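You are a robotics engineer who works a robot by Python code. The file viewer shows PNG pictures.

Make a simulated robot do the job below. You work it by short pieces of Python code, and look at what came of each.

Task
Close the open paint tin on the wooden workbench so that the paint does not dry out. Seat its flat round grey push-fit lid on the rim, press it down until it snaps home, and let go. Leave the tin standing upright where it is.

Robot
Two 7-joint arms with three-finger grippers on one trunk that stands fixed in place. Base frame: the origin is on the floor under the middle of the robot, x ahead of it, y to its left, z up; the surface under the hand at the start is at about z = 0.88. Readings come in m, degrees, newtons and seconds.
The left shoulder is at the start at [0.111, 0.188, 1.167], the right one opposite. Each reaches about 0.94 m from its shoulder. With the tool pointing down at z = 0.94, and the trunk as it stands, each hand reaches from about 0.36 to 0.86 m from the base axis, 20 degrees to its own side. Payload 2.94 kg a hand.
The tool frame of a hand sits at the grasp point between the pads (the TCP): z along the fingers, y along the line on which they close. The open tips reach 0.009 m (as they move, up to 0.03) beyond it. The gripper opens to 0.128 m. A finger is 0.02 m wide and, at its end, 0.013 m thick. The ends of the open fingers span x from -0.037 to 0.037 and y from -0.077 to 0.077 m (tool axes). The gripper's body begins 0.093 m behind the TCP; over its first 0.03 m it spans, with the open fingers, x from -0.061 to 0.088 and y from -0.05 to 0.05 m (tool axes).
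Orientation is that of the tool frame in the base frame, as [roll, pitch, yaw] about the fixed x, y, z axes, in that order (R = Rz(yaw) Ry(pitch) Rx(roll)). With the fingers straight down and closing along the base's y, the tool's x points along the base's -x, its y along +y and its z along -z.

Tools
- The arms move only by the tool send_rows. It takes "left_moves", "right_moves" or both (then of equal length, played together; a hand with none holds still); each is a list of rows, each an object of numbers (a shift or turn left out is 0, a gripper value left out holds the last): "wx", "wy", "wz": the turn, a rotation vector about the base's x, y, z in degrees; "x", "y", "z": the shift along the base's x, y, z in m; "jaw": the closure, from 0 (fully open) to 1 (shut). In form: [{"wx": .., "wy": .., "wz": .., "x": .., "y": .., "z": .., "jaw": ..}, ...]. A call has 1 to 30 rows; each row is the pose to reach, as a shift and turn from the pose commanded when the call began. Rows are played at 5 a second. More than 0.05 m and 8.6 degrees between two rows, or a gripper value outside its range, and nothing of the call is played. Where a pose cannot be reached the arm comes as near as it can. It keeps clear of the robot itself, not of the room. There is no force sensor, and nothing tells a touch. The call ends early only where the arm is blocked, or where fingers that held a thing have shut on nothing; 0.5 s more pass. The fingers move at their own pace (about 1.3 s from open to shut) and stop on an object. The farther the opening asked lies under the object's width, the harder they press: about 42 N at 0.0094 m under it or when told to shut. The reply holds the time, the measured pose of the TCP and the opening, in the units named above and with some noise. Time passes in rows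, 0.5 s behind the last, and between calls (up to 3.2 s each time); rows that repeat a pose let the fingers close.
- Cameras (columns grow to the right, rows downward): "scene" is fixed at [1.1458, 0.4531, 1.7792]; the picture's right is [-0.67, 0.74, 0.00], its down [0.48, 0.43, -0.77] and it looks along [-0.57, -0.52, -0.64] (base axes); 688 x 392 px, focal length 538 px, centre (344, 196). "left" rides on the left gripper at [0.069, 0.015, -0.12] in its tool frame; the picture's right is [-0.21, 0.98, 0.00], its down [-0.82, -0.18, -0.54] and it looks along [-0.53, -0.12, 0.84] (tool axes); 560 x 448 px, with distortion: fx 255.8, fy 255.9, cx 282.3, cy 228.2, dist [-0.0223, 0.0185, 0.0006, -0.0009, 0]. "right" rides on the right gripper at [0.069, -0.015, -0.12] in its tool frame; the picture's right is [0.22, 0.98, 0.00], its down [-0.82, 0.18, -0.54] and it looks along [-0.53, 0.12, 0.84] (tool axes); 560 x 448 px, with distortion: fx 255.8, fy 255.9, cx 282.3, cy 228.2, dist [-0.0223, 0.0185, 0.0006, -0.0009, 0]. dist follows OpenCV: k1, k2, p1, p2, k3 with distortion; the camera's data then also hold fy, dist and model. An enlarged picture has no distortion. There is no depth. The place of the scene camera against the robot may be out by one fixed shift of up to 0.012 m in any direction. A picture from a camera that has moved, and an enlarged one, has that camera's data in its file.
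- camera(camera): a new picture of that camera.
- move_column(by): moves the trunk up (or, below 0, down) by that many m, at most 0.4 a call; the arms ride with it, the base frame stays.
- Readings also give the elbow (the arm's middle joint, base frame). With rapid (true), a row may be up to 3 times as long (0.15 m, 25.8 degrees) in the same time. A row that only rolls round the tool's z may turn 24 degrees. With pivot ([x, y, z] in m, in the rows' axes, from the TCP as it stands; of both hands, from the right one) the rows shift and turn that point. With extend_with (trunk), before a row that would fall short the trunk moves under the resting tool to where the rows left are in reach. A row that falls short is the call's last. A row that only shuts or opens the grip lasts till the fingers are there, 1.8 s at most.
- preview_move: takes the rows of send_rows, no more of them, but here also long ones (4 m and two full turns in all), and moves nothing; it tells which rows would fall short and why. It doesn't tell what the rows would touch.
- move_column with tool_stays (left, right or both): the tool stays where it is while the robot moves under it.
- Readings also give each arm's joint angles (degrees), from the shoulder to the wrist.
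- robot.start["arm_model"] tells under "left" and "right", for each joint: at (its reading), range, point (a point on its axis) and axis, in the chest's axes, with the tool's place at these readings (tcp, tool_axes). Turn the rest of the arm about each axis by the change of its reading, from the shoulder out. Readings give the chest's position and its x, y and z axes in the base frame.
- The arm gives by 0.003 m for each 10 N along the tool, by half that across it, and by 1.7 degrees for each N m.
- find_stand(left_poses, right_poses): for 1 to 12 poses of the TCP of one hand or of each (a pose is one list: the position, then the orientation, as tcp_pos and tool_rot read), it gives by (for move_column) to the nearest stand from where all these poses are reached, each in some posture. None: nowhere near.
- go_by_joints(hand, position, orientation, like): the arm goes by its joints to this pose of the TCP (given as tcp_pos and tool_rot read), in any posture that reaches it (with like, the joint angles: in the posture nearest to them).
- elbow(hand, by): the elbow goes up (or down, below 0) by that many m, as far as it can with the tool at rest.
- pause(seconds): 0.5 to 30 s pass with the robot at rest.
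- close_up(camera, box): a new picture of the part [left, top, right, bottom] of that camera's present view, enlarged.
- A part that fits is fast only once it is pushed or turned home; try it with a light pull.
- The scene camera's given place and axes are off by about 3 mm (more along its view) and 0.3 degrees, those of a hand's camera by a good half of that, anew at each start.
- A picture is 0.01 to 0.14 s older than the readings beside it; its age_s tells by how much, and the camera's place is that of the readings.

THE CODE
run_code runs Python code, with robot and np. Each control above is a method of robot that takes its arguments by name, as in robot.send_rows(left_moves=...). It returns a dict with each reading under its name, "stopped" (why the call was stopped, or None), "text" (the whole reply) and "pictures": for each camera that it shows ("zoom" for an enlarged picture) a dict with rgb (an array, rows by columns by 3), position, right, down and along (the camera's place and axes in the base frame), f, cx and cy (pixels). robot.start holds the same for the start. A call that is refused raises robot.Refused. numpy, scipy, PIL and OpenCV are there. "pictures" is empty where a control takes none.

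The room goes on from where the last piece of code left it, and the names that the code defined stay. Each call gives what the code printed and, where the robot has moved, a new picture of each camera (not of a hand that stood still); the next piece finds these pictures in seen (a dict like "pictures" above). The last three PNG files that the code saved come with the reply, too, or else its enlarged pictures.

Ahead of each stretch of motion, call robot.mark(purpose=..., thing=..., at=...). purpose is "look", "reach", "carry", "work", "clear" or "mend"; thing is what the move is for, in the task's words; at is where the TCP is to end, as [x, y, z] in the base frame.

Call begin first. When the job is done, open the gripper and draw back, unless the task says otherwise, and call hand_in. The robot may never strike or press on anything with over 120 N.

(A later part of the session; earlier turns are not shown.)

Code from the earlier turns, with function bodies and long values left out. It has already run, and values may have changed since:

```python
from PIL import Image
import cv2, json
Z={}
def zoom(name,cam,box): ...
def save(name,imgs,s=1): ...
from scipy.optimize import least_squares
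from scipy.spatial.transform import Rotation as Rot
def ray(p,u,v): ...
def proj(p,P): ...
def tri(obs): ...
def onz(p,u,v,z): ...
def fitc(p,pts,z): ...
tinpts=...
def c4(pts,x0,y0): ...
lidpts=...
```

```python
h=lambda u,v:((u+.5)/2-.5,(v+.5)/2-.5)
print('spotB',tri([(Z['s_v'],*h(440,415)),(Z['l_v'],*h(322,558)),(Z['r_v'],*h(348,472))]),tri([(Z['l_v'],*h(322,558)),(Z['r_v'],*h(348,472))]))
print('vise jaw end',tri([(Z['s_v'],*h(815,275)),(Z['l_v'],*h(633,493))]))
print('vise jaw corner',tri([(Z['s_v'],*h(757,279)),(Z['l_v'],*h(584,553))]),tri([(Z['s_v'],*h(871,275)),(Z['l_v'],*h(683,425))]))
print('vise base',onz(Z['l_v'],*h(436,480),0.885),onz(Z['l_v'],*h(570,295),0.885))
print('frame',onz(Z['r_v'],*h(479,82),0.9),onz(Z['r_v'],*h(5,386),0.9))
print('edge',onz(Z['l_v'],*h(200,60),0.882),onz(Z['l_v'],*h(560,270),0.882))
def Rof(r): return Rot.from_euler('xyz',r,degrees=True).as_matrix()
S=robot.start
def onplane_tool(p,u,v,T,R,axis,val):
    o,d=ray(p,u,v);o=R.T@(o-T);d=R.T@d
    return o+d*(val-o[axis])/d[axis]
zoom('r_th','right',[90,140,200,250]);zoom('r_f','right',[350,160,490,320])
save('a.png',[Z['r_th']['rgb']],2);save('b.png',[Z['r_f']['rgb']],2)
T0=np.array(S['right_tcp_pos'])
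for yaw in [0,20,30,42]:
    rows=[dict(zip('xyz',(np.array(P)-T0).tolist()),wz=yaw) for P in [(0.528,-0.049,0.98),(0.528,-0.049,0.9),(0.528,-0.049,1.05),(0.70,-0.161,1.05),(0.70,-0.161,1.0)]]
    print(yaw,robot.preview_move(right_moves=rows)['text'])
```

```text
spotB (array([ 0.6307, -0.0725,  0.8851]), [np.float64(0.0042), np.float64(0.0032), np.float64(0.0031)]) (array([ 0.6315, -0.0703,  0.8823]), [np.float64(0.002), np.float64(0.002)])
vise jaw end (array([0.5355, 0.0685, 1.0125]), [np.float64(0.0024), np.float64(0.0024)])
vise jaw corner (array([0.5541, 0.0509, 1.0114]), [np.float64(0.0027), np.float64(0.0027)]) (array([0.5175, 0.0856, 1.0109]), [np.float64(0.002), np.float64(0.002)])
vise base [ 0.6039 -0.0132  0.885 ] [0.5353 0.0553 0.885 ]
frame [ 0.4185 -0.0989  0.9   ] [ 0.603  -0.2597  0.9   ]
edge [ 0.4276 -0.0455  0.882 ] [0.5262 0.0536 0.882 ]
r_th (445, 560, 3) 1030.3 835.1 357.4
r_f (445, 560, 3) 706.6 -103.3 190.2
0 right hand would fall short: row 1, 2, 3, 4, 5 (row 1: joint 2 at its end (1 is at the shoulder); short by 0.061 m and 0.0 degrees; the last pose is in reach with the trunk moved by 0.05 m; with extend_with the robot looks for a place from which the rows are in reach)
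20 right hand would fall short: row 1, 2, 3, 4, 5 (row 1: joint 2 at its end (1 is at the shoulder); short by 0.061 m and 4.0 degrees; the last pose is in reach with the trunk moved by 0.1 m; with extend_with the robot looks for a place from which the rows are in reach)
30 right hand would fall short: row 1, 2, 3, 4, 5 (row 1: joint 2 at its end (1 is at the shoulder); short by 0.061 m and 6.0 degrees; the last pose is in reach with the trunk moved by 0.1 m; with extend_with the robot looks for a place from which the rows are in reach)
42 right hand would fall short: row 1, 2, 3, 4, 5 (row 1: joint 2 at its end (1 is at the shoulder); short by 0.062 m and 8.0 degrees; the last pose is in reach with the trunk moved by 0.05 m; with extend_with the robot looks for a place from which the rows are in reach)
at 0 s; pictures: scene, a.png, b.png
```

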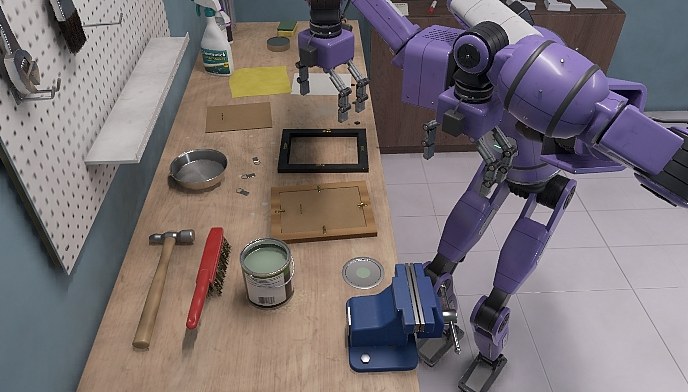

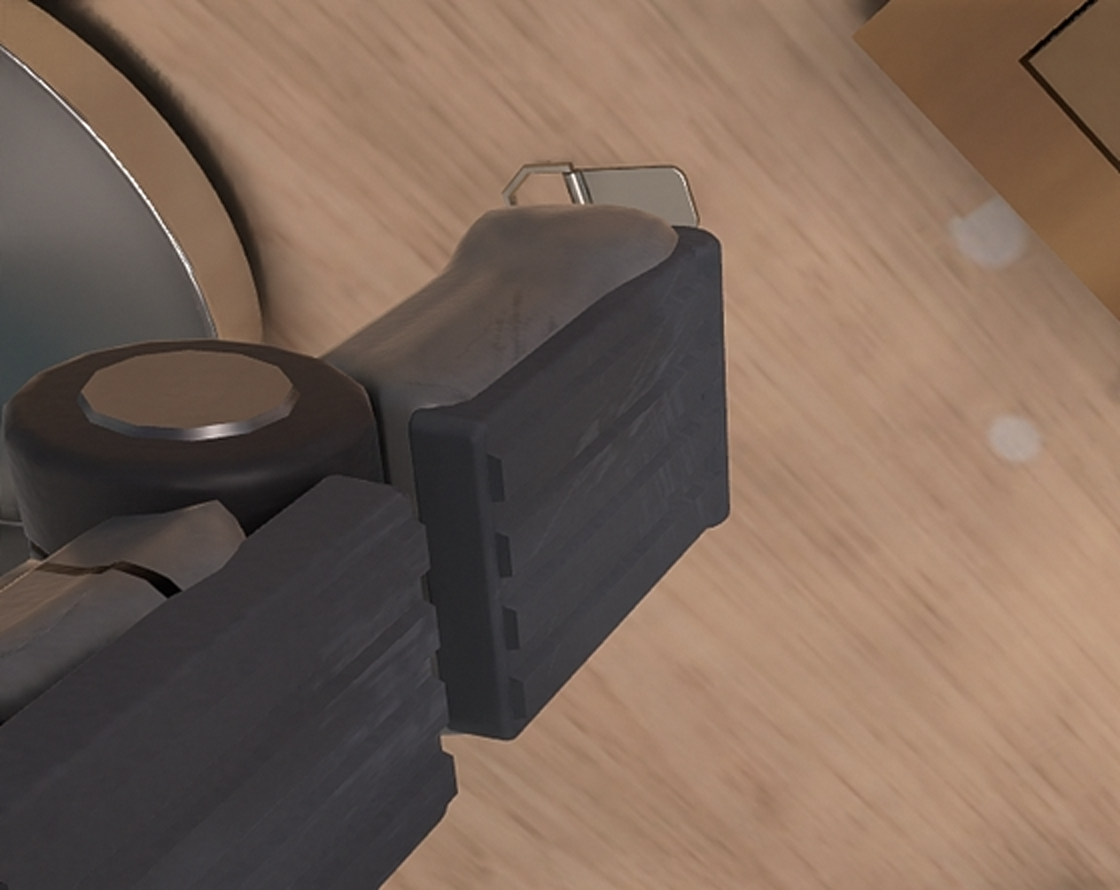

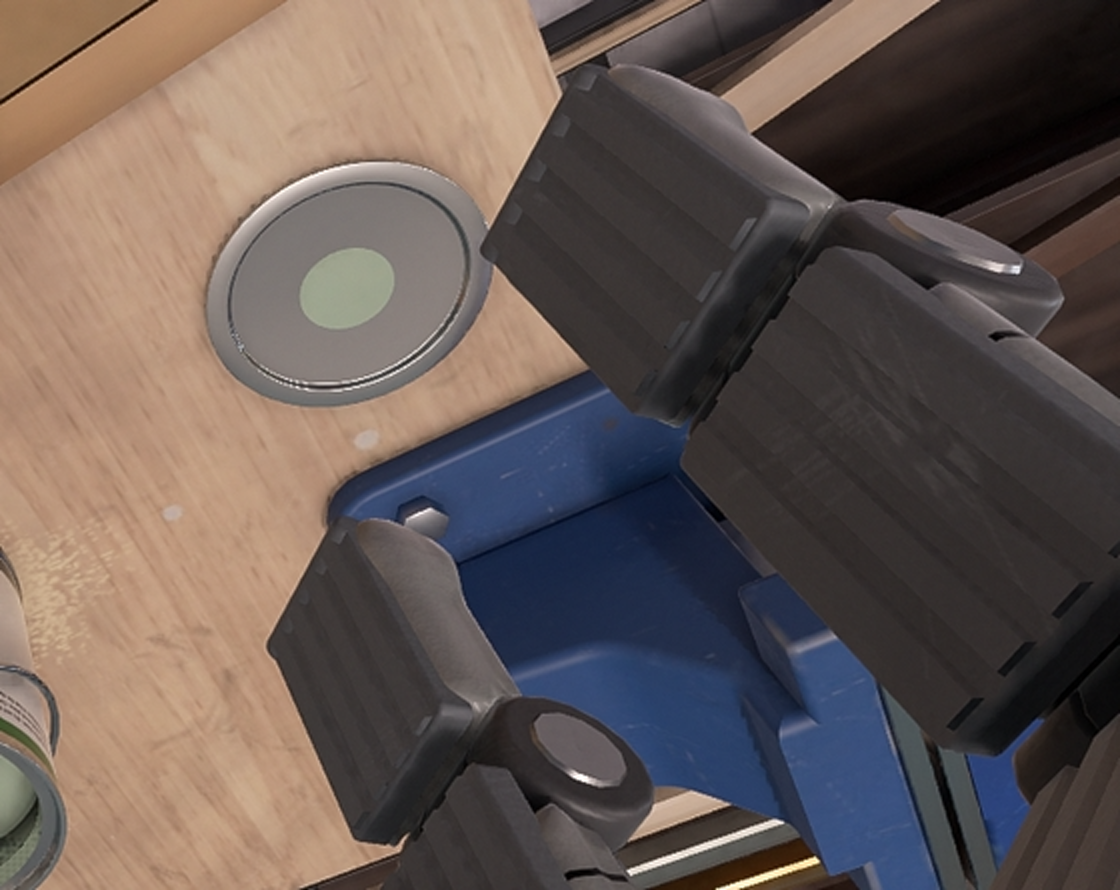

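```python
R0=Rof(S['right_tool_rot'])
for uv in [(720,238),(730,518),(484,425),(516,735)]:
    print('thumb',onplane_tool(Z['r_th'],*h(*uv),T0,R0,1,-0.0639))
for uv in [(582,67),(480,255),(336,520),(267,648)]:
    print('fing',onplane_tool(Z['r_f'],*h(*uv),T0,R0,1,0.0639))
TL=np.array(S['left_tcp_pos'])
for yaw in [0,20,30,45]:
    rows=[dict(zip('xyz',(np.array(P)-TL).tolist()),wz=yaw) for P in [(0.528,-0.049,0.98),(0.528,-0.049,0.9),(0.528,-0.049,1.05),(0.70,-0.161,1.05),(0.70,-0.161,0.99)]]
    print('L',yaw,robot.preview_move(left_moves=rows)['text'])
for yaw in [0,45]:
    rows=[dict(zip('xyz',(np.array(P)-T0).tolist()),wz=yaw*f) for P,f in [((0.49,-0.22,1.08),.5),((0.528,-0.049,0.98),1),((0.528,-0.049,0.9),1),((0.528,-0.049,1.05),1),((0.70,-0.161,1.05),1),((0.70,-0.161,0.99),1)]]
    print('R',yaw,robot.preview_move(right_moves=rows)['text'])
zoom('l_th','left',[100,200,210,310]);zoom('l_f','left',[370,105,520,285]);zoom('s_lh','scene',[400,60,560,210])
save('a.png',[Z['l_th']['rgb']],2);save('b.png',[Z['l_f']['rgb']],2);save('c.png',[Z['s_lh']['rgb']],2)
```

```text
thumb [ 0.013  -0.0639  0.0035]
thumb [-0.0071 -0.0639  0.0038]
thumb [ 0.0142 -0.0639 -0.0265]
thumb [-0.0047 -0.0639 -0.0263]
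fing [0.0401 0.0639 0.0031]
fing [0.0204 0.0639 0.0032]
fing [-0.0134  0.0639  0.0032]
fing [-0.0329  0.0639  0.0032]
L 0 every row is in reach
L 20 every row is in reach
L 30 every row is in reach
L 45 every row is in reach
R 0 right hand would fall short: row 2, 3, 4, 5, 6 (row 2: joint 2 at its end (1 is at the shoulder); short by 0.059 m and 0.0 degrees; the last pose is in reach with the trunk moved by 0.05 m; with extend_with the robot looks for a place from which the rows are in reach)
R 45 right hand would fall short: row 2, 3, 4, 5, 6 (row 2: joint 2 at its end (1 is at the shoulder); short by 0.059 m and 6.0 degrees; the last pose is in reach with the trunk moved by 0.05 m; with extend_with the robot looks for a place from which the rows are in reach)
l_th (445, 560, 3) 1031.1 795.0 114.4
l_f (445, 560, 3) 627.9 -122.2 305.0
s_lh (392, 688, 3) 1407.3 -11.4 355.4
at 0 s; pictures: scene, a.png, b.png, c.png
```

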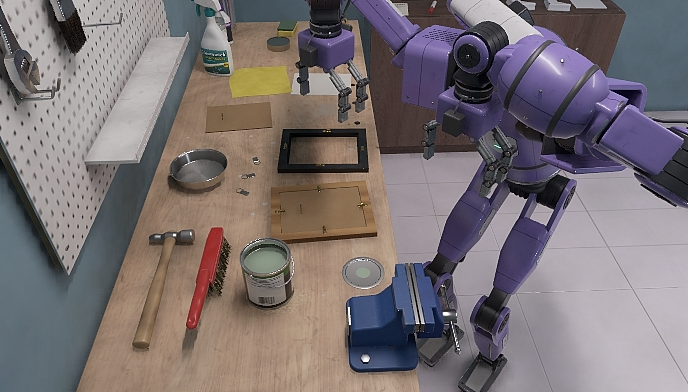

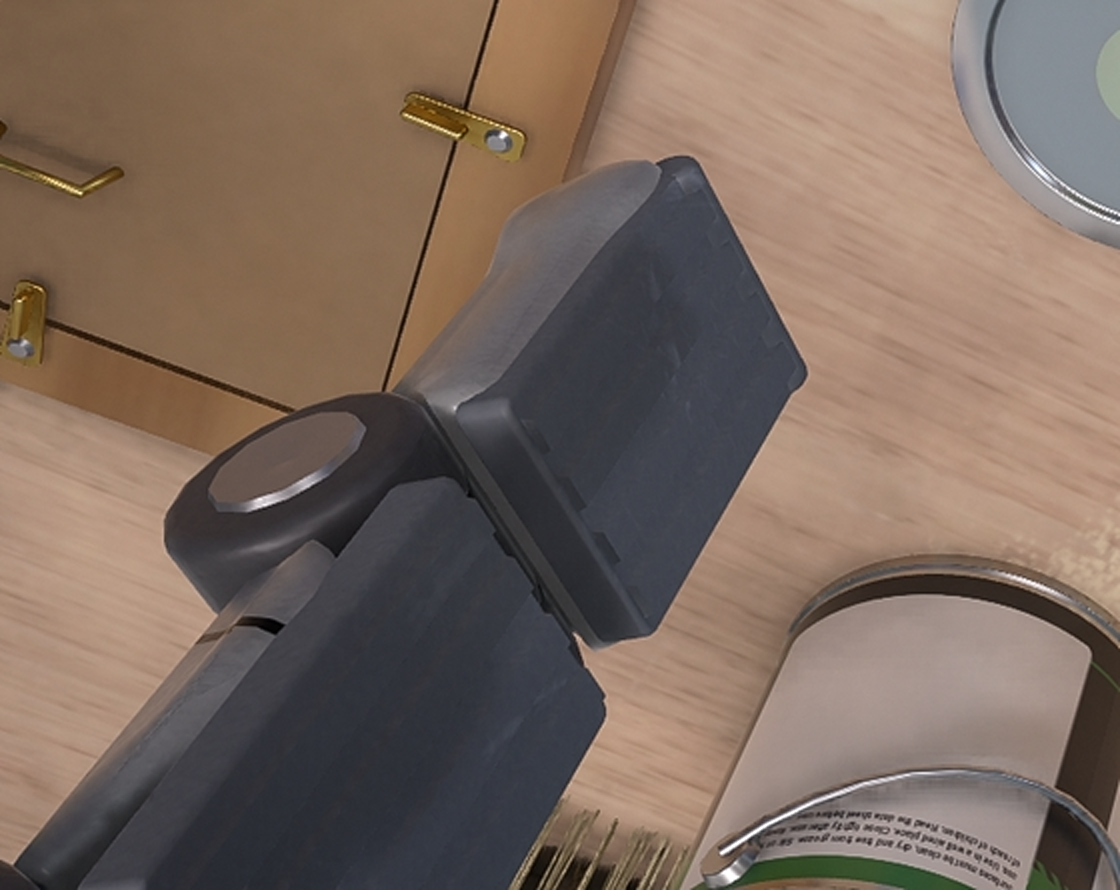

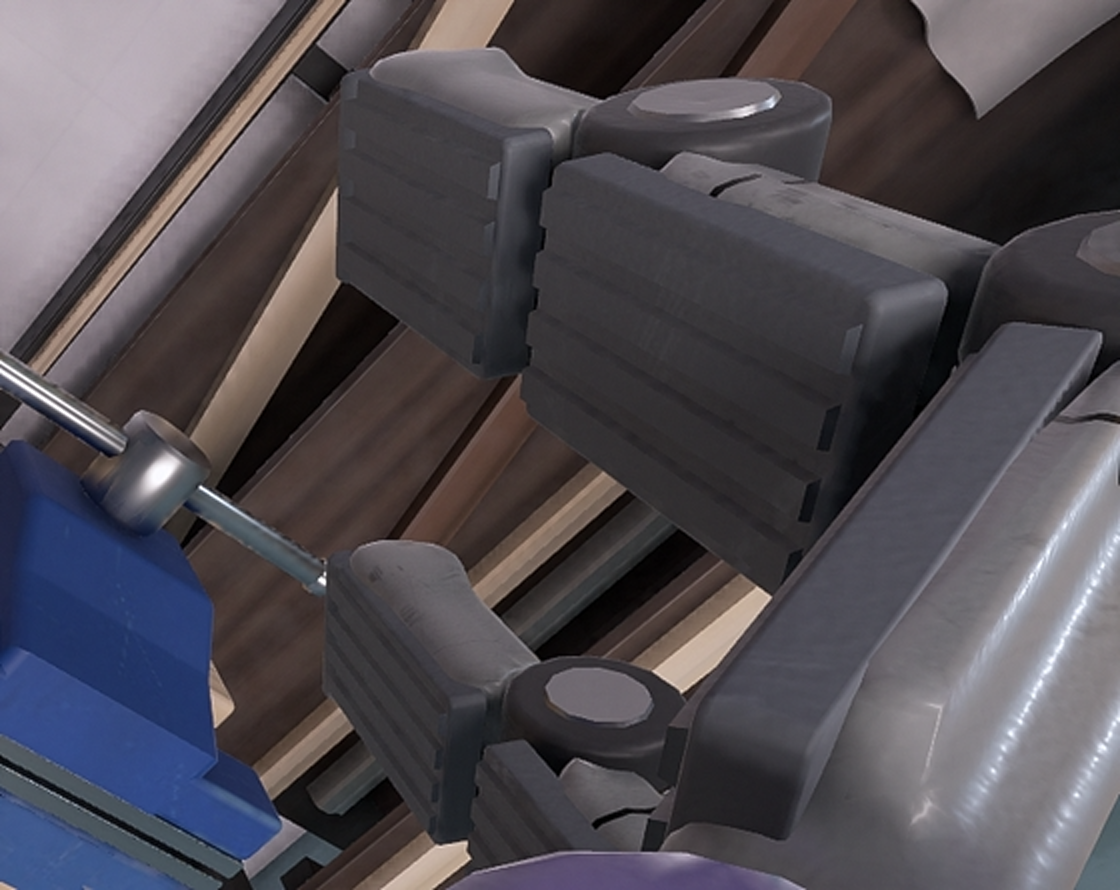

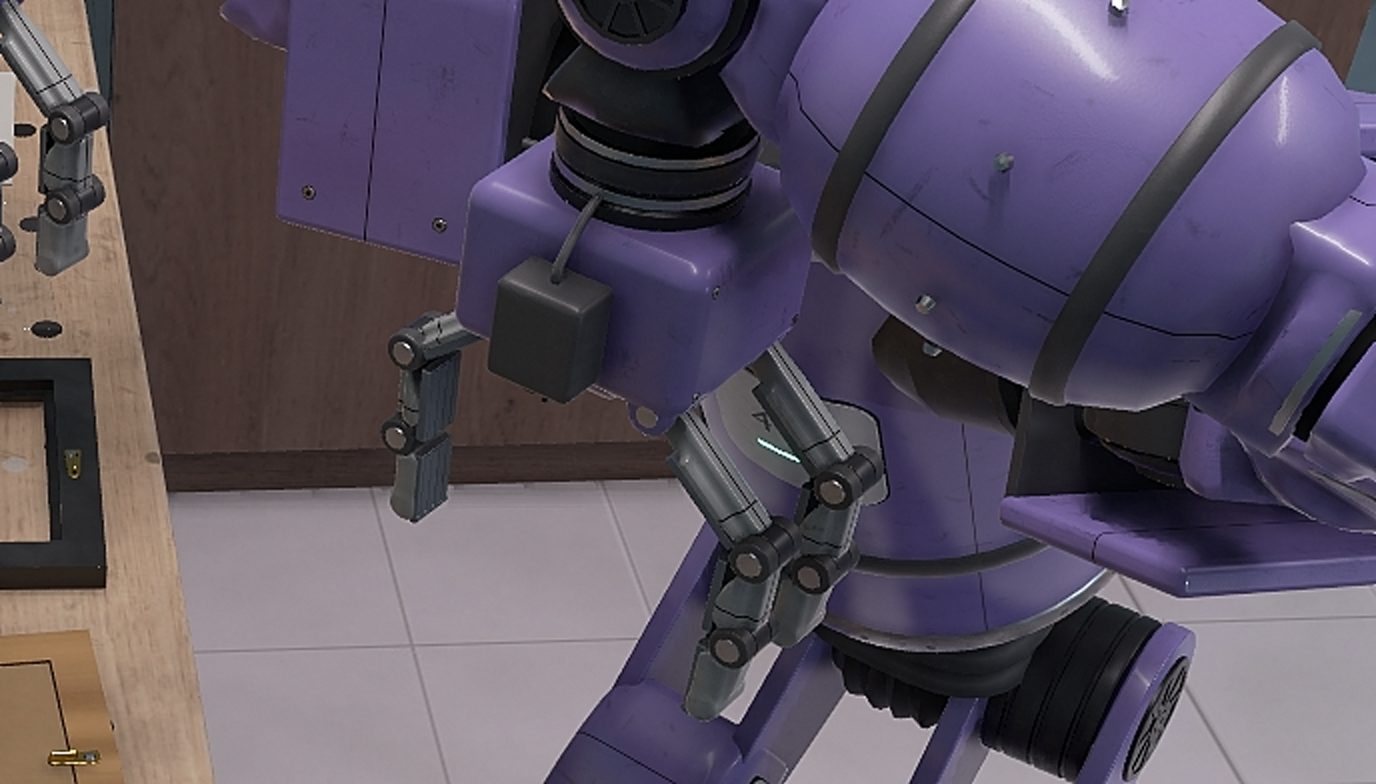

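```python
RL=Rof(S['left_tool_rot'])
for uv in [(694,157),(808,374),(507,402),(651,633)]:
    print('thumb',onplane_tool(Z['l_th'],*h(*uv),TL,RL,1,-0.0639))
for uv in [(341,78),(336,280),(506,143),(484,377),(327,557),(324,692),(450,700),(434,838)]:
    print('fing',onplane_tool(Z['l_f'],*h(*uv),TL,RL,1,0.0639))
for n in ['l_th','l_f','l_v','l_lid']:
    p=Z[n];print(p['position'],RL.T@(p['position']-TL),RL.T@p['right'],RL.T@p['down'],RL.T@p['along'])
p=Z['s_lh']
pts=np.array([[x,y,0.009] for x,y in [(-.01,-.064),(.01,-.064),(-.01,-.077),(-.037,.064),(-.037,.077),(-.017,.077),(.017,.077),(.037,.077)]])
im=cv2.resize(p['rgb'],None,fx=2,fy=2)
for u,v in proj(p,pts@RL.T+TL): cv2.circle(im,(int(2*u+.5),int(2*v+.5)),2,(255,0,0),-1);print(2*u,2*v)
Image.fromarray(im).save('a.png')
```

```text
thumb [ 0.01   -0.0639  0.0049]
thumb [-0.0097 -0.0639  0.0048]
thumb [ 0.0108 -0.0639 -0.0247]
thumb [-0.0081 -0.0639 -0.0249]
fing [0.0371 0.0639 0.0042]
fing [0.0175 0.0639 0.0038]
fing [ 0.038   0.0639 -0.0264]
fing [ 0.0195  0.0639 -0.0267]
fing [-0.016   0.0639  0.0037]
fing [-0.0356  0.0639  0.0033]
fing [-0.014   0.0639 -0.0265]
fing [-0.0324  0.0639 -0.0261]
[0.3374 0.0893 1.2842] [ 0.0703  0.0145 -0.122 ] [-0.2129  0.9771 -0.0027] [-0.8209 -0.1803 -0.5418] [-0.5299 -0.113   0.8405]
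[0.3374 0.0893 1.2842] [ 0.0703  0.0145 -0.122 ] [-0.2129  0.9771 -0.0027] [-0.8209 -0.1803 -0.5418] [-0.5299 -0.113   0.8405]
[0.3374 0.0893 1.2842] [ 0.0703  0.0145 -0.122 ] [-0.2129  0.9771 -0.0027] [-0.8209 -0.1803 -0.5418] [-0.5299 -0.113   0.8405]
[0.3374 0.0893 1.2842] [ 0.0703  0.0145 -0.122 ] [-0.2129  0.9771 -0.0027] [-0.8209 -0.1803 -0.5418] [-0.5299 -0.113   0.8405]
420.01432205700473 552.4563852234273
451.27141191738895 528.7808923675925
391.4358001763996 538.2977191581266
680.8644819261858 739.6426412633554
714.1026336177954 756.5161720327945
744.7606677971808 728.2987220089907
795.2643817334261 681.8154408020457
824.0623615960448 655.3099723559849
at 0 s; pictures: a.png
```

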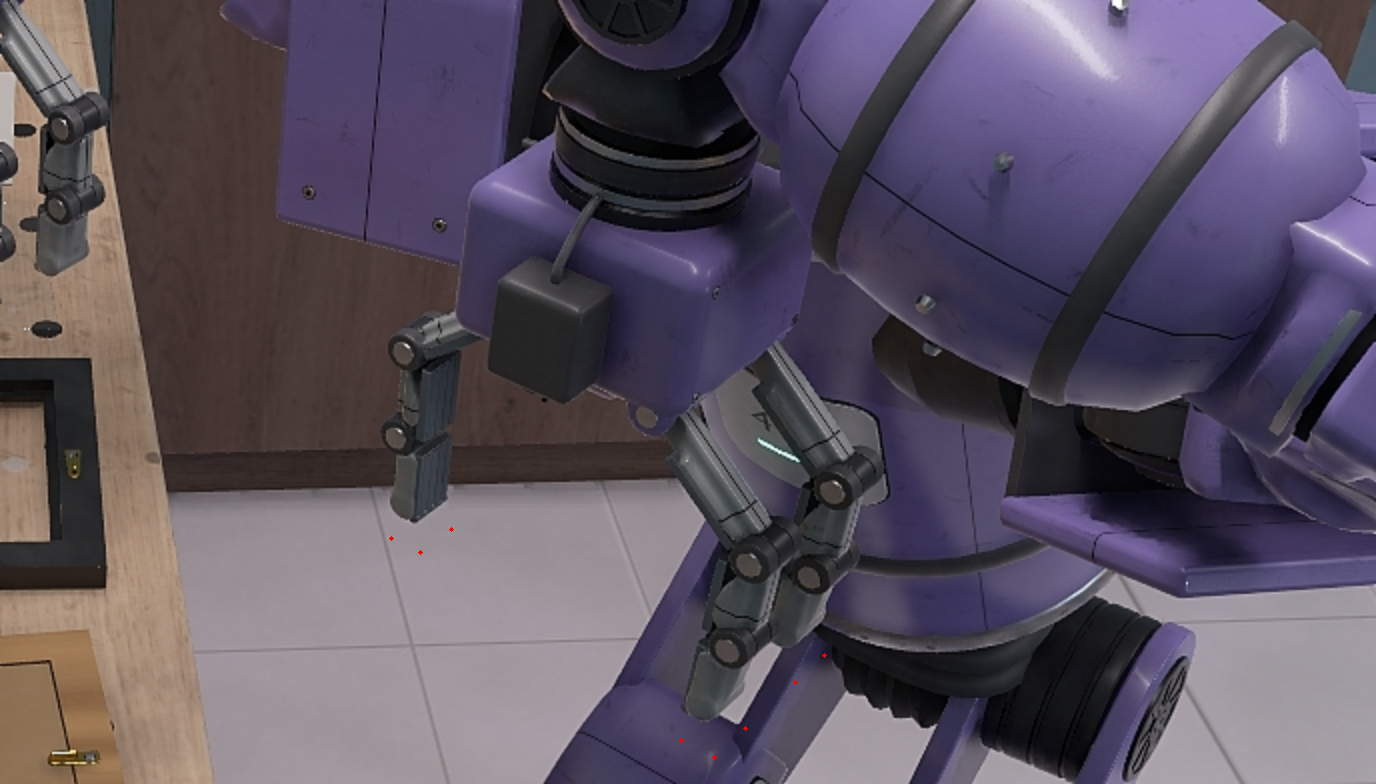

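```python
cmd={'p':TL.copy(),'R':Rof([180,0,180]),'jaw':0.0}
def Rdown(yaw): return Rot.from_euler('z',yaw,degrees=True).as_matrix()@Rof([180,0,180])
def ease(n): 
    t=np.arange(1,n+1)/n; return t*t*(3-2*t)
LOG=[]
def play(Ps,Rs=None,jaws=None):
    rows=[]
    for i,P in enumerate(Ps):
        d=np.array(P)-cmd['p'];row=dict(x=float(d[0]),y=float(d[1]),z=float(d[2]))
        if Rs is not None:
            w=Rot.from_matrix(Rs[i]@cmd['R'].T).as_rotvec(degrees=True);row.update(wx=float(w[0]),wy=float(w[1]),wz=float(w[2]))
        if jaws is not None: row['jaw']=float(jaws[i])
        rows.append(row)
    r=robot.send_rows(left_moves=rows)
    cmd['p']=np.array(Ps[-1],float)
    if Rs is not None: cmd['R']=Rs[-1]
    if jaws is not None: cmd['jaw']=float(jaws[-1])
    LOG.append((dict(cmd),r))
    print('cmd',cmd['p'],cmd['jaw'],'stopped',r['stopped']);print(r['text'])
    return r
def line(P,n,R=None,jaw=None):
    s=ease(n);Ps=[cmd['p']+(np.array(P)-cmd['p'])*a for a in s]
    Rs=None
    if R is not None:
        w=Rot.from_matrix(R@cmd['R'].T).as_rotvec();Rs=[Rot.from_rotvec(w*a).as_matrix()@cmd['R'] for a in s]
    js=None if jaw is None else [jaw]*n
    return play(Ps,Rs,js)
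robot.mark(purpose='reach',thing='lid',at=[0.531,-0.049,0.902])
r=line([0.531,-0.049,0.945],12,R=Rdown(45),jaw=0.16)
```

```text
cmd [ 0.531 -0.049  0.945] 0.16 stopped None
time_s: 2.8
left_tcp_pos: [0.5299, -0.0501, 0.9461]
left_tool_rot: [179.7, -0.2, -134.9]
left_gripper_width: 0.1081
left_joint angles: [124.9, 47.0, -82.4, 103.7, -81.9, 83.9, -51.5]
left_elbow: [0.4645, 0.2808, 1.2175]
right_tcp_pos: [0.4121, -0.2621, 1.1775]
right_tool_rot: [180.0, 0.0, 180.0]
right_gripper_width: 0.1278
right_joint angles: [37.3, 128.9, 22.1, 115.7, -45.8, 94.7, -136.2]
right_elbow: [0.1573, -0.4755, 1.3669]
left joints allow a turn about the tool's z of: [120.0, -60.0]
trunk travel left (down, up): [-0.361, 0.186]
chest position: [0.0639, -0.0011, 1.1524]
chest axes: [[0.8528, 0.0, -0.5222], [0.0, 1.0, 0.0001], [0.5222, 0.0, 0.8528]]
at 3 s; pictures: scene, left
```

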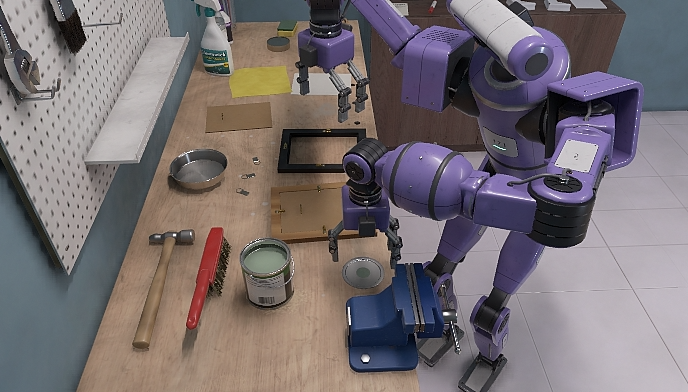

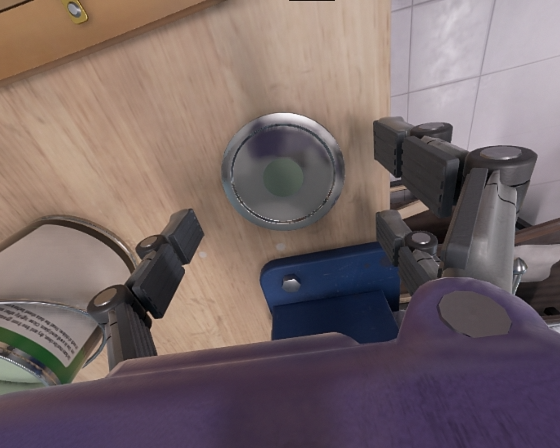

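```python
def zoomr(name,cam,box):
    rr=robot.close_up(camera=cam,box=box);p=rr['pictures']['zoom'];Z[name]=p
    print(name,p['position'],p['along'],{k:v for k,v in rr.items() if k.startswith('left_t')})
    return p
zoomr('l1_lid','left',[185,100,385,270]);zoomr('l1_th','left',[130,190,230,280]);zoomr('l1_f','left',[340,105,480,265])
print(seen['left']['position'],r['pictures'].keys())
save('a.png',[Z['l1_lid']['rgb']],2);save('b.png',[Z['l1_th']['rgb']],2);save('c.png',[Z['l1_f']['rgb']],2)
```

```text
l1_lid [ 0.4704 -0.0887  1.0674] [ 0.4504  0.2912 -0.844 ] {}
l1_th [ 0.4704 -0.0887  1.0674] [ 0.4504  0.2912 -0.844 ] {}
l1_f [ 0.4704 -0.0887  1.0674] [ 0.4504  0.2912 -0.844 ] {}
[ 0.4704 -0.0887  1.0674] dict_keys([])
at 3 s; pictures: a.png, b.png, c.png
```

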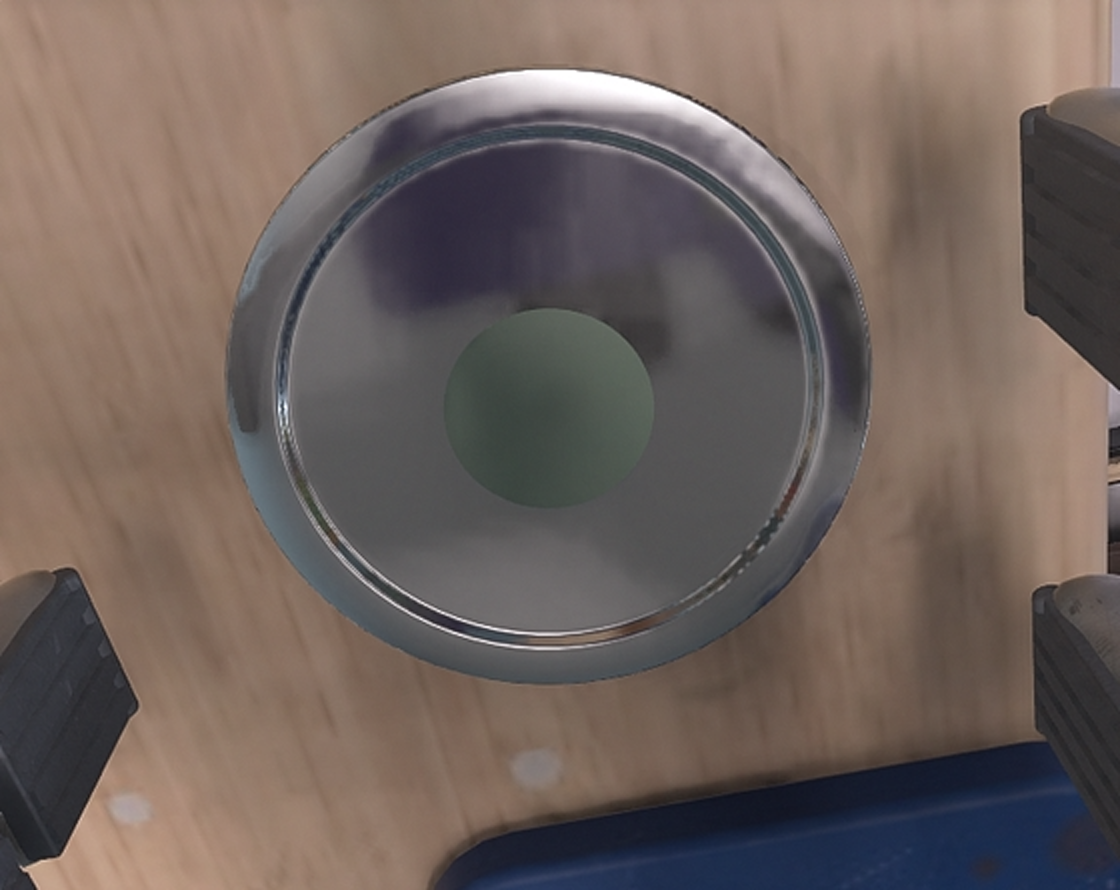

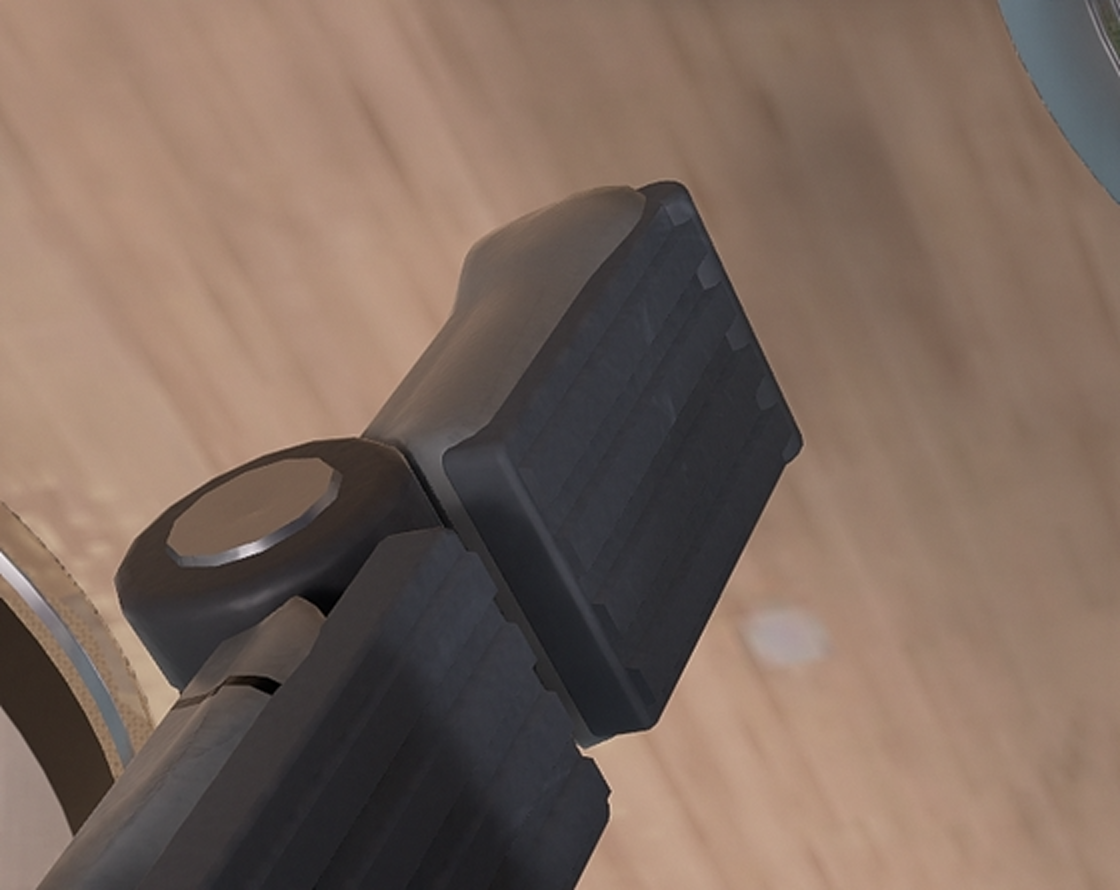

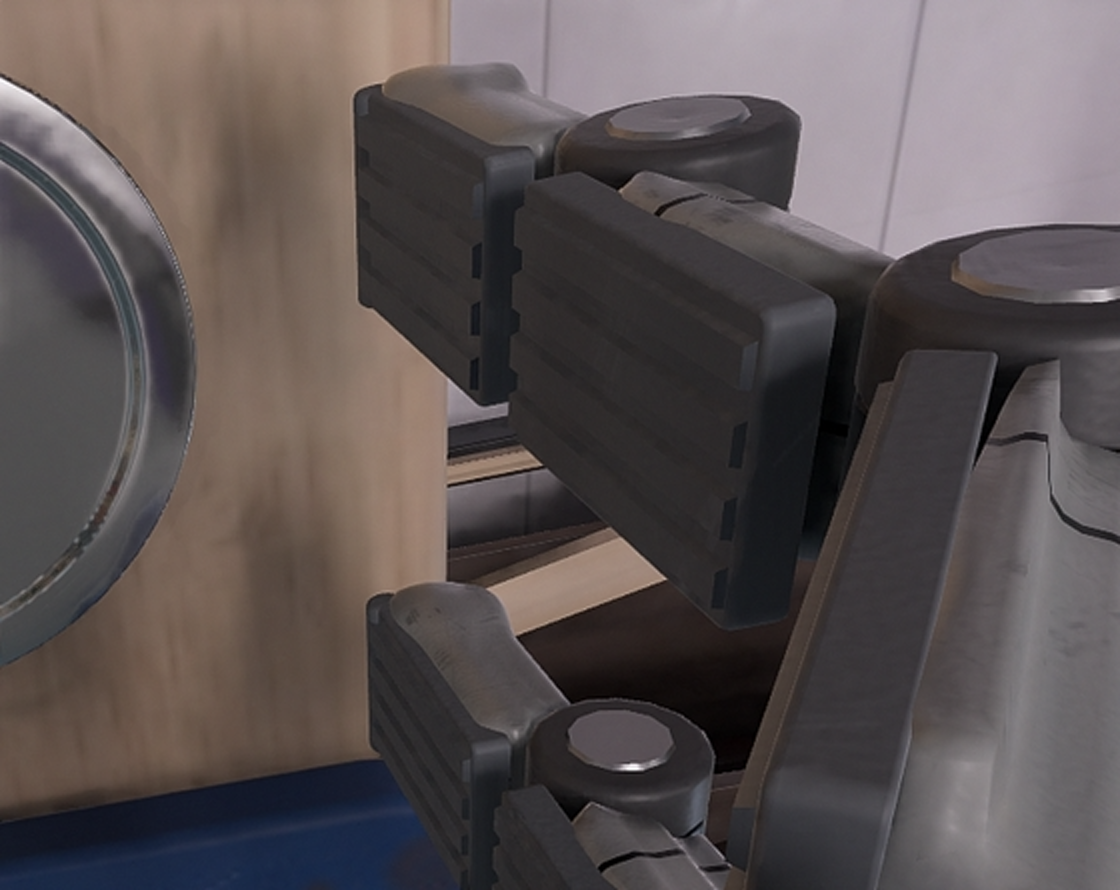

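```python
def camR(p): 
    M=np.c_[p['right'],p['down'],p['along']];u,_,vt=np.linalg.svd(M);return u@vt
# camera in tool frame
T1=np.array(r['left_tcp_pos']);R1=Rof(r['left_tool_rot'])
Rtc=RL.T@camR(Z['l_v']);ptc=RL.T@(Z['l_v']['position']-TL)
print(R1.T@(Z['l1_lid']['position']-T1),Rot.from_matrix(R1.T@camR(Z['l1_lid'])@Rtc.T).as_rotvec(degrees=True))
def toolpose(p):
    R=camR(p)@Rtc.T;return p['position']-R@ptc,R
T1,R1=toolpose(Z['l1_lid']);print(T1,Rot.from_matrix(R1).as_euler('xyz',degrees=True))
for uv in [(685,182),(804,443)]: print('thumb',onplane_tool(Z['l1_th'],*h(*uv),T1,R1,1,-0.054))
for uv in [(354,92),(359,305),(367,598),(370,745)]: print('fing',onplane_tool(Z['l1_f'],*h(*uv),T1,R1,1,0.054))
print('spotA',tri([(Z['l_lid'],996-560,366),(Z['l1_lid'],*h(537,768))]))
print('spotB',tri([(Z['l_v'],*h(322,558)),(Z['l1_th'],*h(788,637))]))
print('dab',tri([(Z['l_lid'],836.5-560,235),(Z['l1_lid'],*h(549,410))]))
H=lambda L:[h(*a) for a in L]
lp=H([(225,378),(260,235),(350,135),(450,85),(553,67),(680,95),(790,172),(850,268),(872,378),(845,500),(770,602),(660,666),(548,685),(430,662),(320,595),(250,495)])
dab=H([(444,408),(549,308),(654,408),(549,508)])
dab0=c4([(499,645),(690,481),(912,680),(725,843)],100,70)
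for z in [0.882,0.884,0.886,0.888,0.89]:
    print(z,fitc(Z['l_lid'],lidpts['l_lid'],z),fitc(Z['l1_lid'],lp,z),fitc(Z['l_lid'],dab0,z)[0],fitc(Z['l1_lid'],dab,z)[0])
# ortho views of the bench from both left pictures
def ortho(p,z,x0,x1,y0,y1,res):
    xs=np.arange(x0,x1,res);ys=np.arange(y0,y1,res);X,Y=np.meshgrid(xs,ys,indexing='ij')
    uv=proj(p,np.c_[X.ravel(),Y.ravel(),np.full(X.size,z)]).astype(np.float32)
    return cv2.remap(p['rgb'],uv[:,0].reshape(X.shape),uv[:,1].reshape(X.shape),cv2.INTER_CUBIC)
for z in [0.878,0.88,0.882,0.884]:
    a=onz(Z['l_lid'],996-560,366,z);b=onz(Z['l_v'],*h(322,558),z);a1=onz(Z['l1_lid'],*h(537,768),z);b1=onz(Z['l1_th'],*h(788,637),z)
    print(z,a1-a,b1-b)
```

```text
[ 0.0698  0.0155 -0.121 ] [0.2268 0.1653 0.1637]
[ 0.5297 -0.0497  0.9449] [ 179.9276   -0.3658 -135.0632]
thumb [ 0.0098 -0.054   0.0147]
thumb [-0.0099 -0.054   0.0145]
fing [0.0373 0.054  0.0133]
fing [0.0175 0.054  0.0133]
fing [-0.0156  0.054   0.0128]
fing [-0.0357  0.054   0.0129]
spotA (array([ 0.5883, -0.0147,  0.8805]), [np.float64(0.0007), np.float64(0.0007)])
spotB (array([ 0.6342, -0.0709,  0.8811]), [np.float64(0.0006), np.float64(0.0006)])
dab (array([ 0.5312, -0.0487,  0.8824]), [np.float64(0.0007), np.float64(0.0007)])
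0.882 (array([ 0.533 , -0.0493,  0.0469]), np.float64(0.00019)) (array([ 0.5314, -0.0484,  0.0471]), np.float64(0.00014)) [ 0.5324 -0.049   0.0155] [ 0.5309 -0.0487  0.0154]
0.884 (array([ 0.532 , -0.0486,  0.0466]), np.float64(0.00018)) (array([ 0.5308, -0.0488,  0.0466]), np.float64(0.00014)) [ 0.5315 -0.0483  0.0154] [ 0.5302 -0.0491  0.0152]
0.886 (array([ 0.5311, -0.0479,  0.0464]), np.float64(0.00018)) (array([ 0.5301, -0.0492,  0.0461]), np.float64(0.00014)) [ 0.5305 -0.0476  0.0153] [ 0.5296 -0.0496  0.0151]
0.888 (array([ 0.5301, -0.0472,  0.0462]), np.float64(0.00018)) (array([ 0.5295, -0.0497,  0.0455]), np.float64(0.00014)) [ 0.5295 -0.0469  0.0153] [ 0.5289 -0.05    0.0149]
0.89 (array([ 0.5291, -0.0465,  0.0459]), np.float64(0.00018)) (array([ 0.5288, -0.0501,  0.045 ]), np.float64(0.00014)) [ 0.5286 -0.0462  0.0152] [ 0.5283 -0.0504  0.0148]
0.878 [-0.0017  0.0016 -0.    ] [-0.0011  0.0019  0.    ]
0.88 [-0.0017  0.0003  0.    ] [-0.0014  0.0009  0.    ]
0.882 [-0.0017 -0.001   0.    ] [-0.0017 -0.0001  0.    ]
0.884 [-0.0017 -0.0023  0.    ] [-0.002  -0.0011  0.    ]
at 3 s; pictures: none, as the robot has not moved
```

```python
robot.mark(purpose='reach',thing='lid',at=[0.533,-0.049,0.9015])
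r=line([0.5332,-0.0491,0.9015],5)
zoomr('l2_lid','left',[165,105,405,297]);zoomr('s2','scene',[306,240,420,305]);zoomr('r2','right',[330,160,440,250])
save('a.png',[Z['l2_lid']['rgb']],2);save('b.png',[Z['s2']['rgb']],2);save('c.png',[Z['r2']['rgb']],2)
```

```text
cmd [ 0.5332 -0.0491  0.9015] 0.16 stopped None
time_s: 4.2
left_tcp_pos: [0.5317, -0.0501, 0.9024]
left_tool_rot: [179.9, -0.2, -135.1]
left_gripper_width: 0.1081
left_joint angles: [121.1, 45.6, -84.4, 103.3, -86.2, 80.9, -51.3]
left_elbow: [0.4683, 0.2722, 1.1914]
right_tcp_pos: [0.412, -0.2621, 1.1775]
right_tool_rot: [180.0, 0.0, 180.0]
right_gripper_width: 0.1278
right_joint angles: [37.3, 128.9, 22.1, 115.7, -45.8, 94.7, -136.2]
right_elbow: [0.1573, -0.4755, 1.3669]
left joints allow a turn about the tool's z of: [120.0, -90.0]
trunk travel left (down, up): [-0.361, 0.186]
chest position: [0.0638, -0.001, 1.1524]
chest axes: [[0.8529, 0.0, -0.5221], [0.0, 1.0, 0.0], [0.5221, 0.0, 0.8529]]
l2_lid [ 0.4723 -0.0886  1.0221] [ 0.453   0.2888 -0.8435] {}
s2 [1.1458 0.4531 1.7792] [-0.5654 -0.5161 -0.6433] {}
r2 [ 0.3432 -0.2778  1.2978] [ 0.5267  0.1161 -0.8422] {}
at 4 s; pictures: scene, left, a.png, b.png, c.png
```

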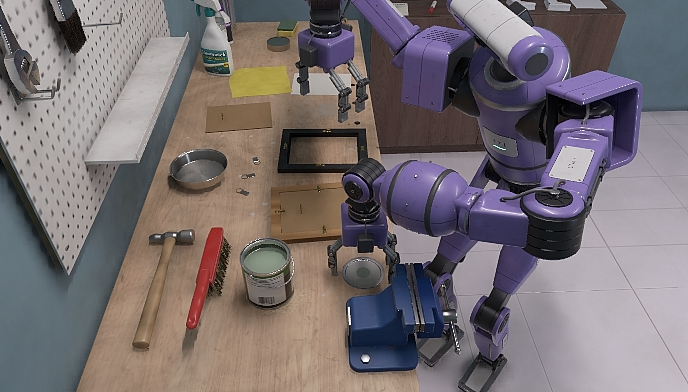

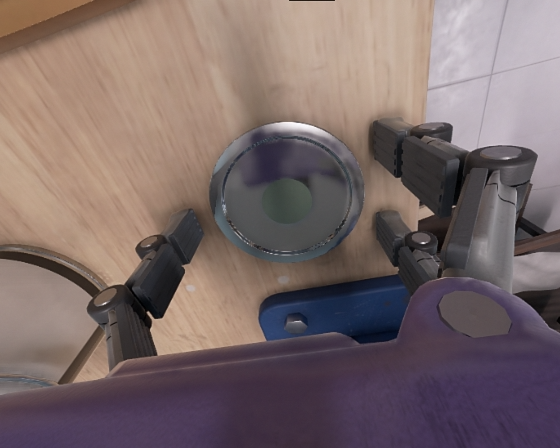

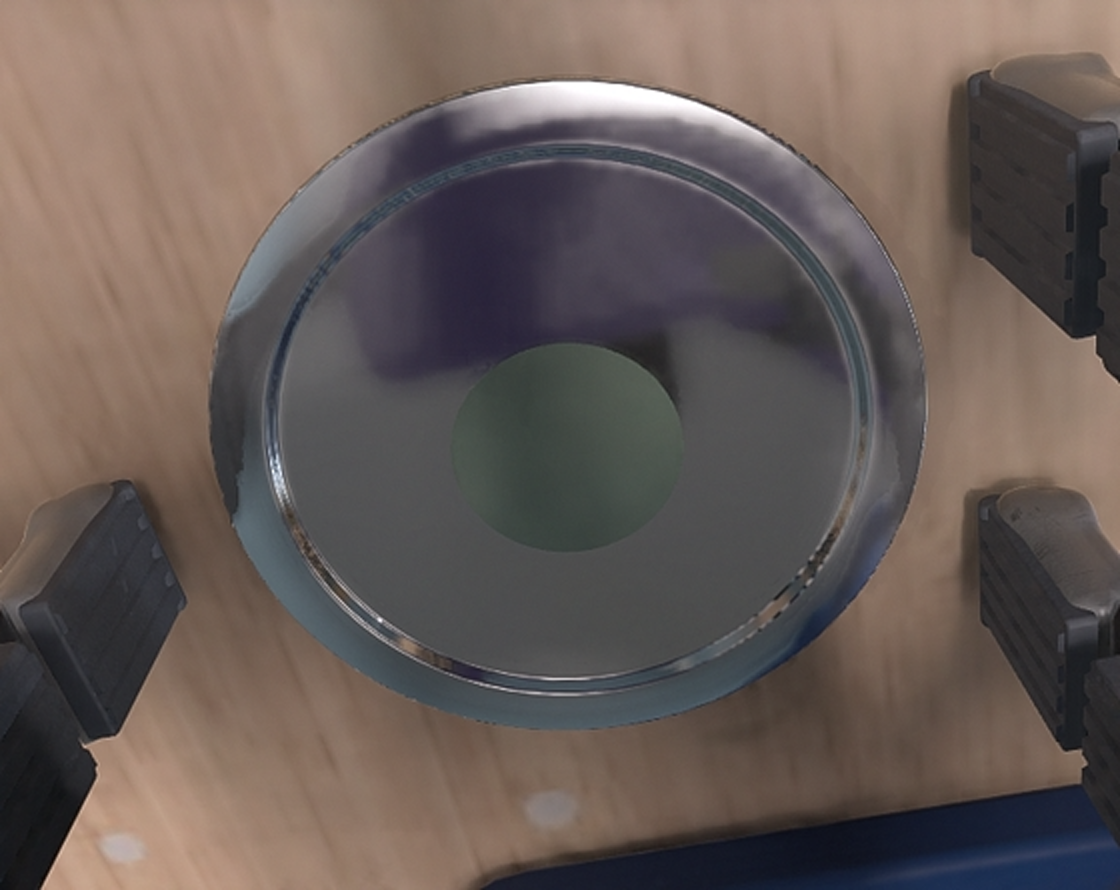

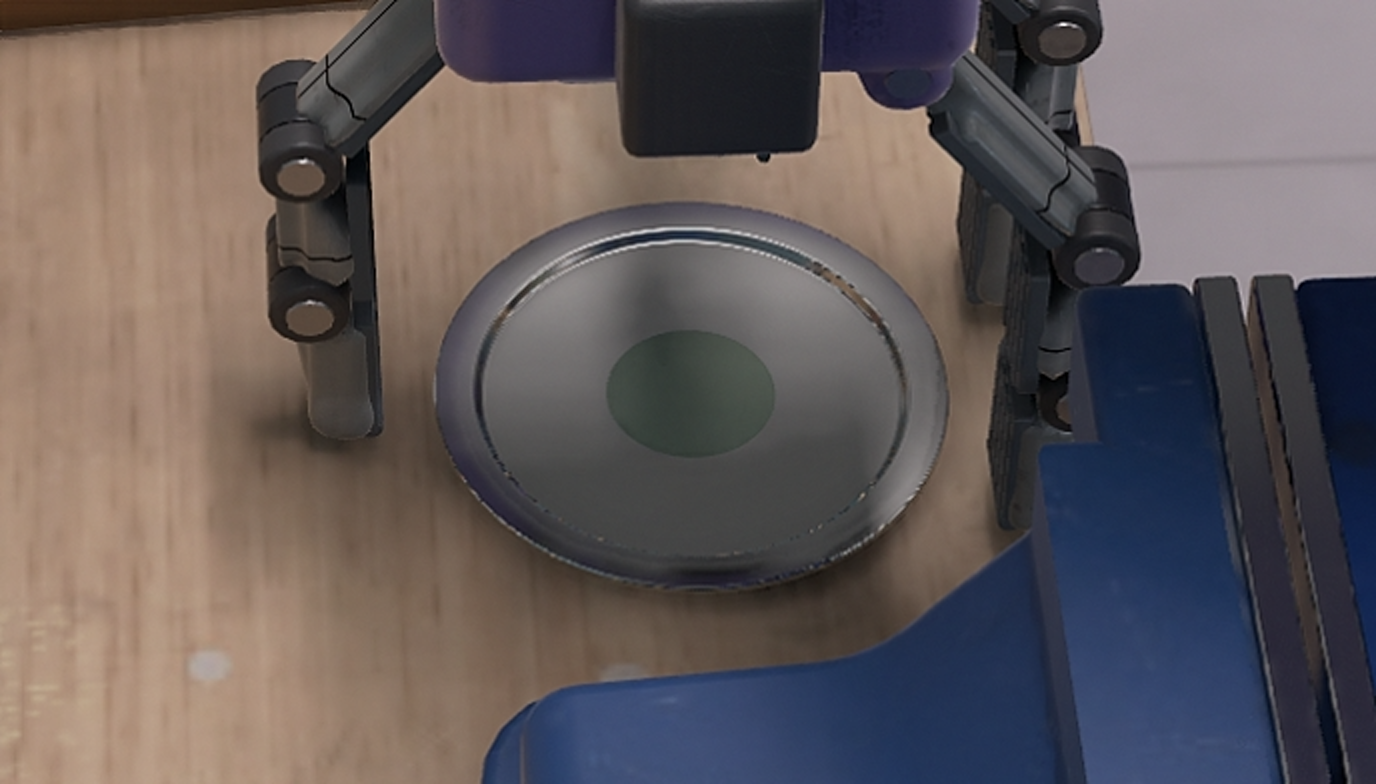

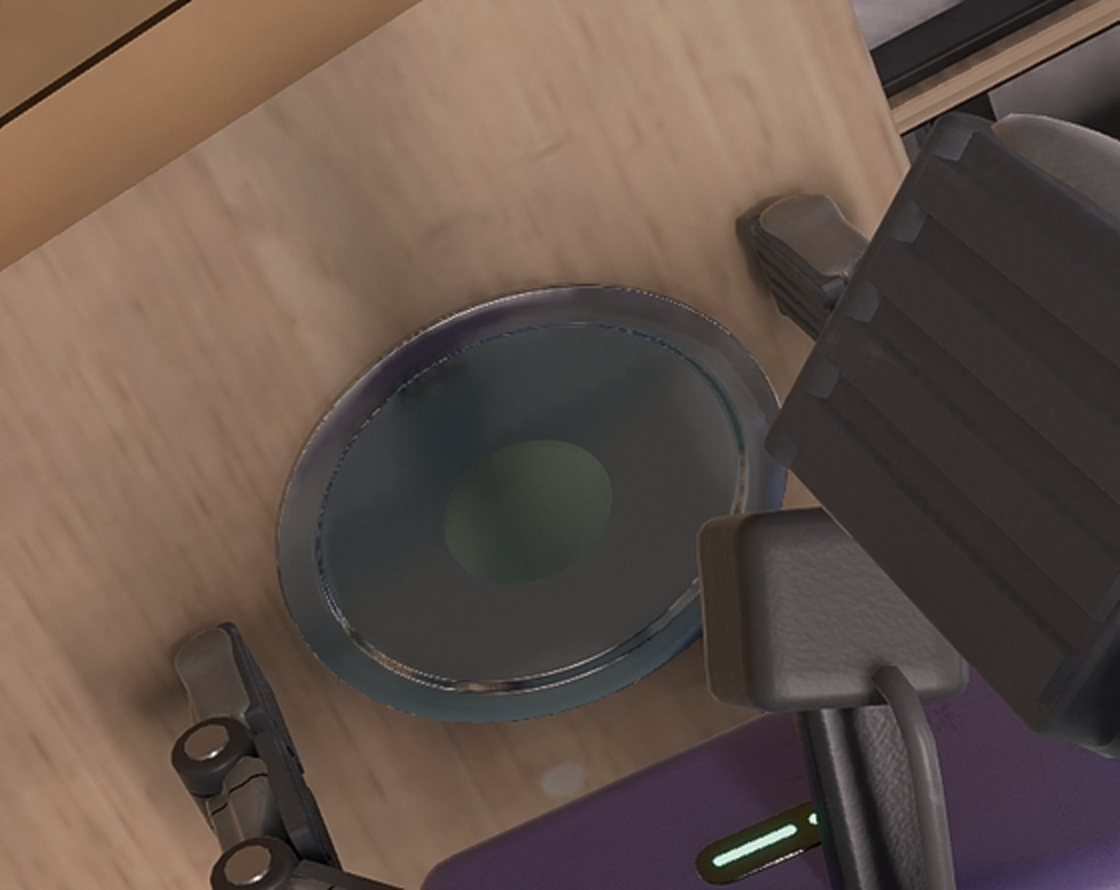

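```python
p=Z['l2_lid'];T2,R2=toolpose(p);print(T2,Rot.from_matrix(R2).as_euler('xyz',degrees=True))
lp2=H([(209,420),(240,275),(330,162),(450,98),(572,79),(700,102),(820,172),(900,280),(927,400),(900,530),(820,636),(700,709),(565,730),(430,710),(310,645),(235,540)])
for z in [0.879,0.880,0.881,0.882,0.884,0.886]:
    a=onz(p,*h(551,809),z);b=onz(p,*h(122,848),z)
    a0=onz(Z['l_lid'],996-560,366,z);b0=onz(Z['l_v'],*h(322,558),z);a1=onz(Z['l1_lid'],*h(537,768),z);b1=onz(Z['l1_th'],*h(788,637),z)
    print(z,fitc(p,lp2,z),a,b,[round(np.linalg.norm(x),4) for x in (a-b,a1-b1,a0-b0)])
# shift the two fixed cameras so that they agree on the lid, then triangulate the thumb tip
def shifted(p,d):
    q=dict(p);q['position']=p['position']+d;return q
zl=0.8845;c=fitc(p,lp2,zl)[0]
ds=np.r_[c[:2]-fitc(Z['s_lid'],lidpts['s_lid'],zl)[0][:2],0];dr=np.r_[c[:2]-fitc(Z['r_lid'],lidpts['r_lid'],zl)[0][:2],0]
print(ds,dr)
print('spotB',tri([(p,*h(122,848)),(shifted(Z['s2'],ds),*h(209,666))]))
print('dab',tri([(p,*h(568,452)),(shifted(Z['s2'],ds),*h(691,393))]))
print('thumb',tri([(p,*h(187,603)),(shifted(Z['s2'],ds),*h(383,436))]))
print('finger',tri([(p,*h(980,623)),(shifted(Z['s2'],ds),*h(999,529))]))
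print('thumb by tool',T2+R2@onplane_tool(p,*h(187,603),T2,R2,1,-0.054),T2+R2@onplane_tool(p,*h(980,623),T2,R2,1,0.054))
print('lid in tool',R2.T@(np.r_[c[:2],zl]-T2))
```

```text
[ 0.532  -0.05    0.8997] [-179.9111   -0.3447 -135.1897]
0.879 (array([ 0.5324, -0.0472,  0.0482]), np.float64(0.00031)) [ 0.5878 -0.0142  0.879 ] [ 0.6343 -0.0705  0.879 ] [np.float64(0.0731), np.float64(0.0733), np.float64(0.0734)]
0.88 (array([ 0.532 , -0.0475,  0.0479]), np.float64(0.0003)) [ 0.5869 -0.0147  0.88  ] [ 0.6332 -0.0706  0.88  ] [np.float64(0.0726), np.float64(0.0729), np.float64(0.0732)]
0.881 (array([ 0.5316, -0.0478,  0.0476]), np.float64(0.0003)) [ 0.5861 -0.0152  0.881 ] [ 0.632  -0.0707  0.881 ] [np.float64(0.0721), np.float64(0.0725), np.float64(0.073)]
0.882 (array([ 0.5311, -0.0481,  0.0472]), np.float64(0.0003)) [ 0.5853 -0.0157  0.882 ] [ 0.6309 -0.0709  0.882 ] [np.float64(0.0715), np.float64(0.0721), np.float64(0.0728)]
0.884 (array([ 0.5303, -0.0487,  0.0465]), np.float64(0.0003)) [ 0.5837 -0.0168  0.884 ] [ 0.6286 -0.0711  0.884 ] [np.float64(0.0705), np.float64(0.0713), np.float64(0.0725)]
0.886 (array([ 0.5295, -0.0492,  0.0459]), np.float64(0.00029)) [ 0.5821 -0.0178  0.886 ] [ 0.6264 -0.0714  0.886 ] [np.float64(0.0695), np.float64(0.0706), np.float64(0.0721)]
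[0.0059 0.008  0.    ] [ 0.0031 -0.0006  0.    ]
spotB (array([ 0.6335, -0.0711,  0.88  ]), [np.float64(0.0006), np.float64(0.0006)])
dab (array([ 0.5297, -0.0489,  0.883 ]), [np.float64(0.0002), np.float64(0.0002)])
thumb (array([ 0.5771, -0.0818,  0.8855]), [np.float64(0.0003), np.float64(0.0003)])
finger (array([0.5195, 0.0143, 0.8859]), [np.float64(0.0004), np.float64(0.0004)])
thumb by tool [ 0.5769 -0.0815  0.8855] [0.5196 0.0138 0.8861]
lid in tool [0.0004 0.0022 0.0152]
at 4 s; pictures: none, as the robot has not moved
```

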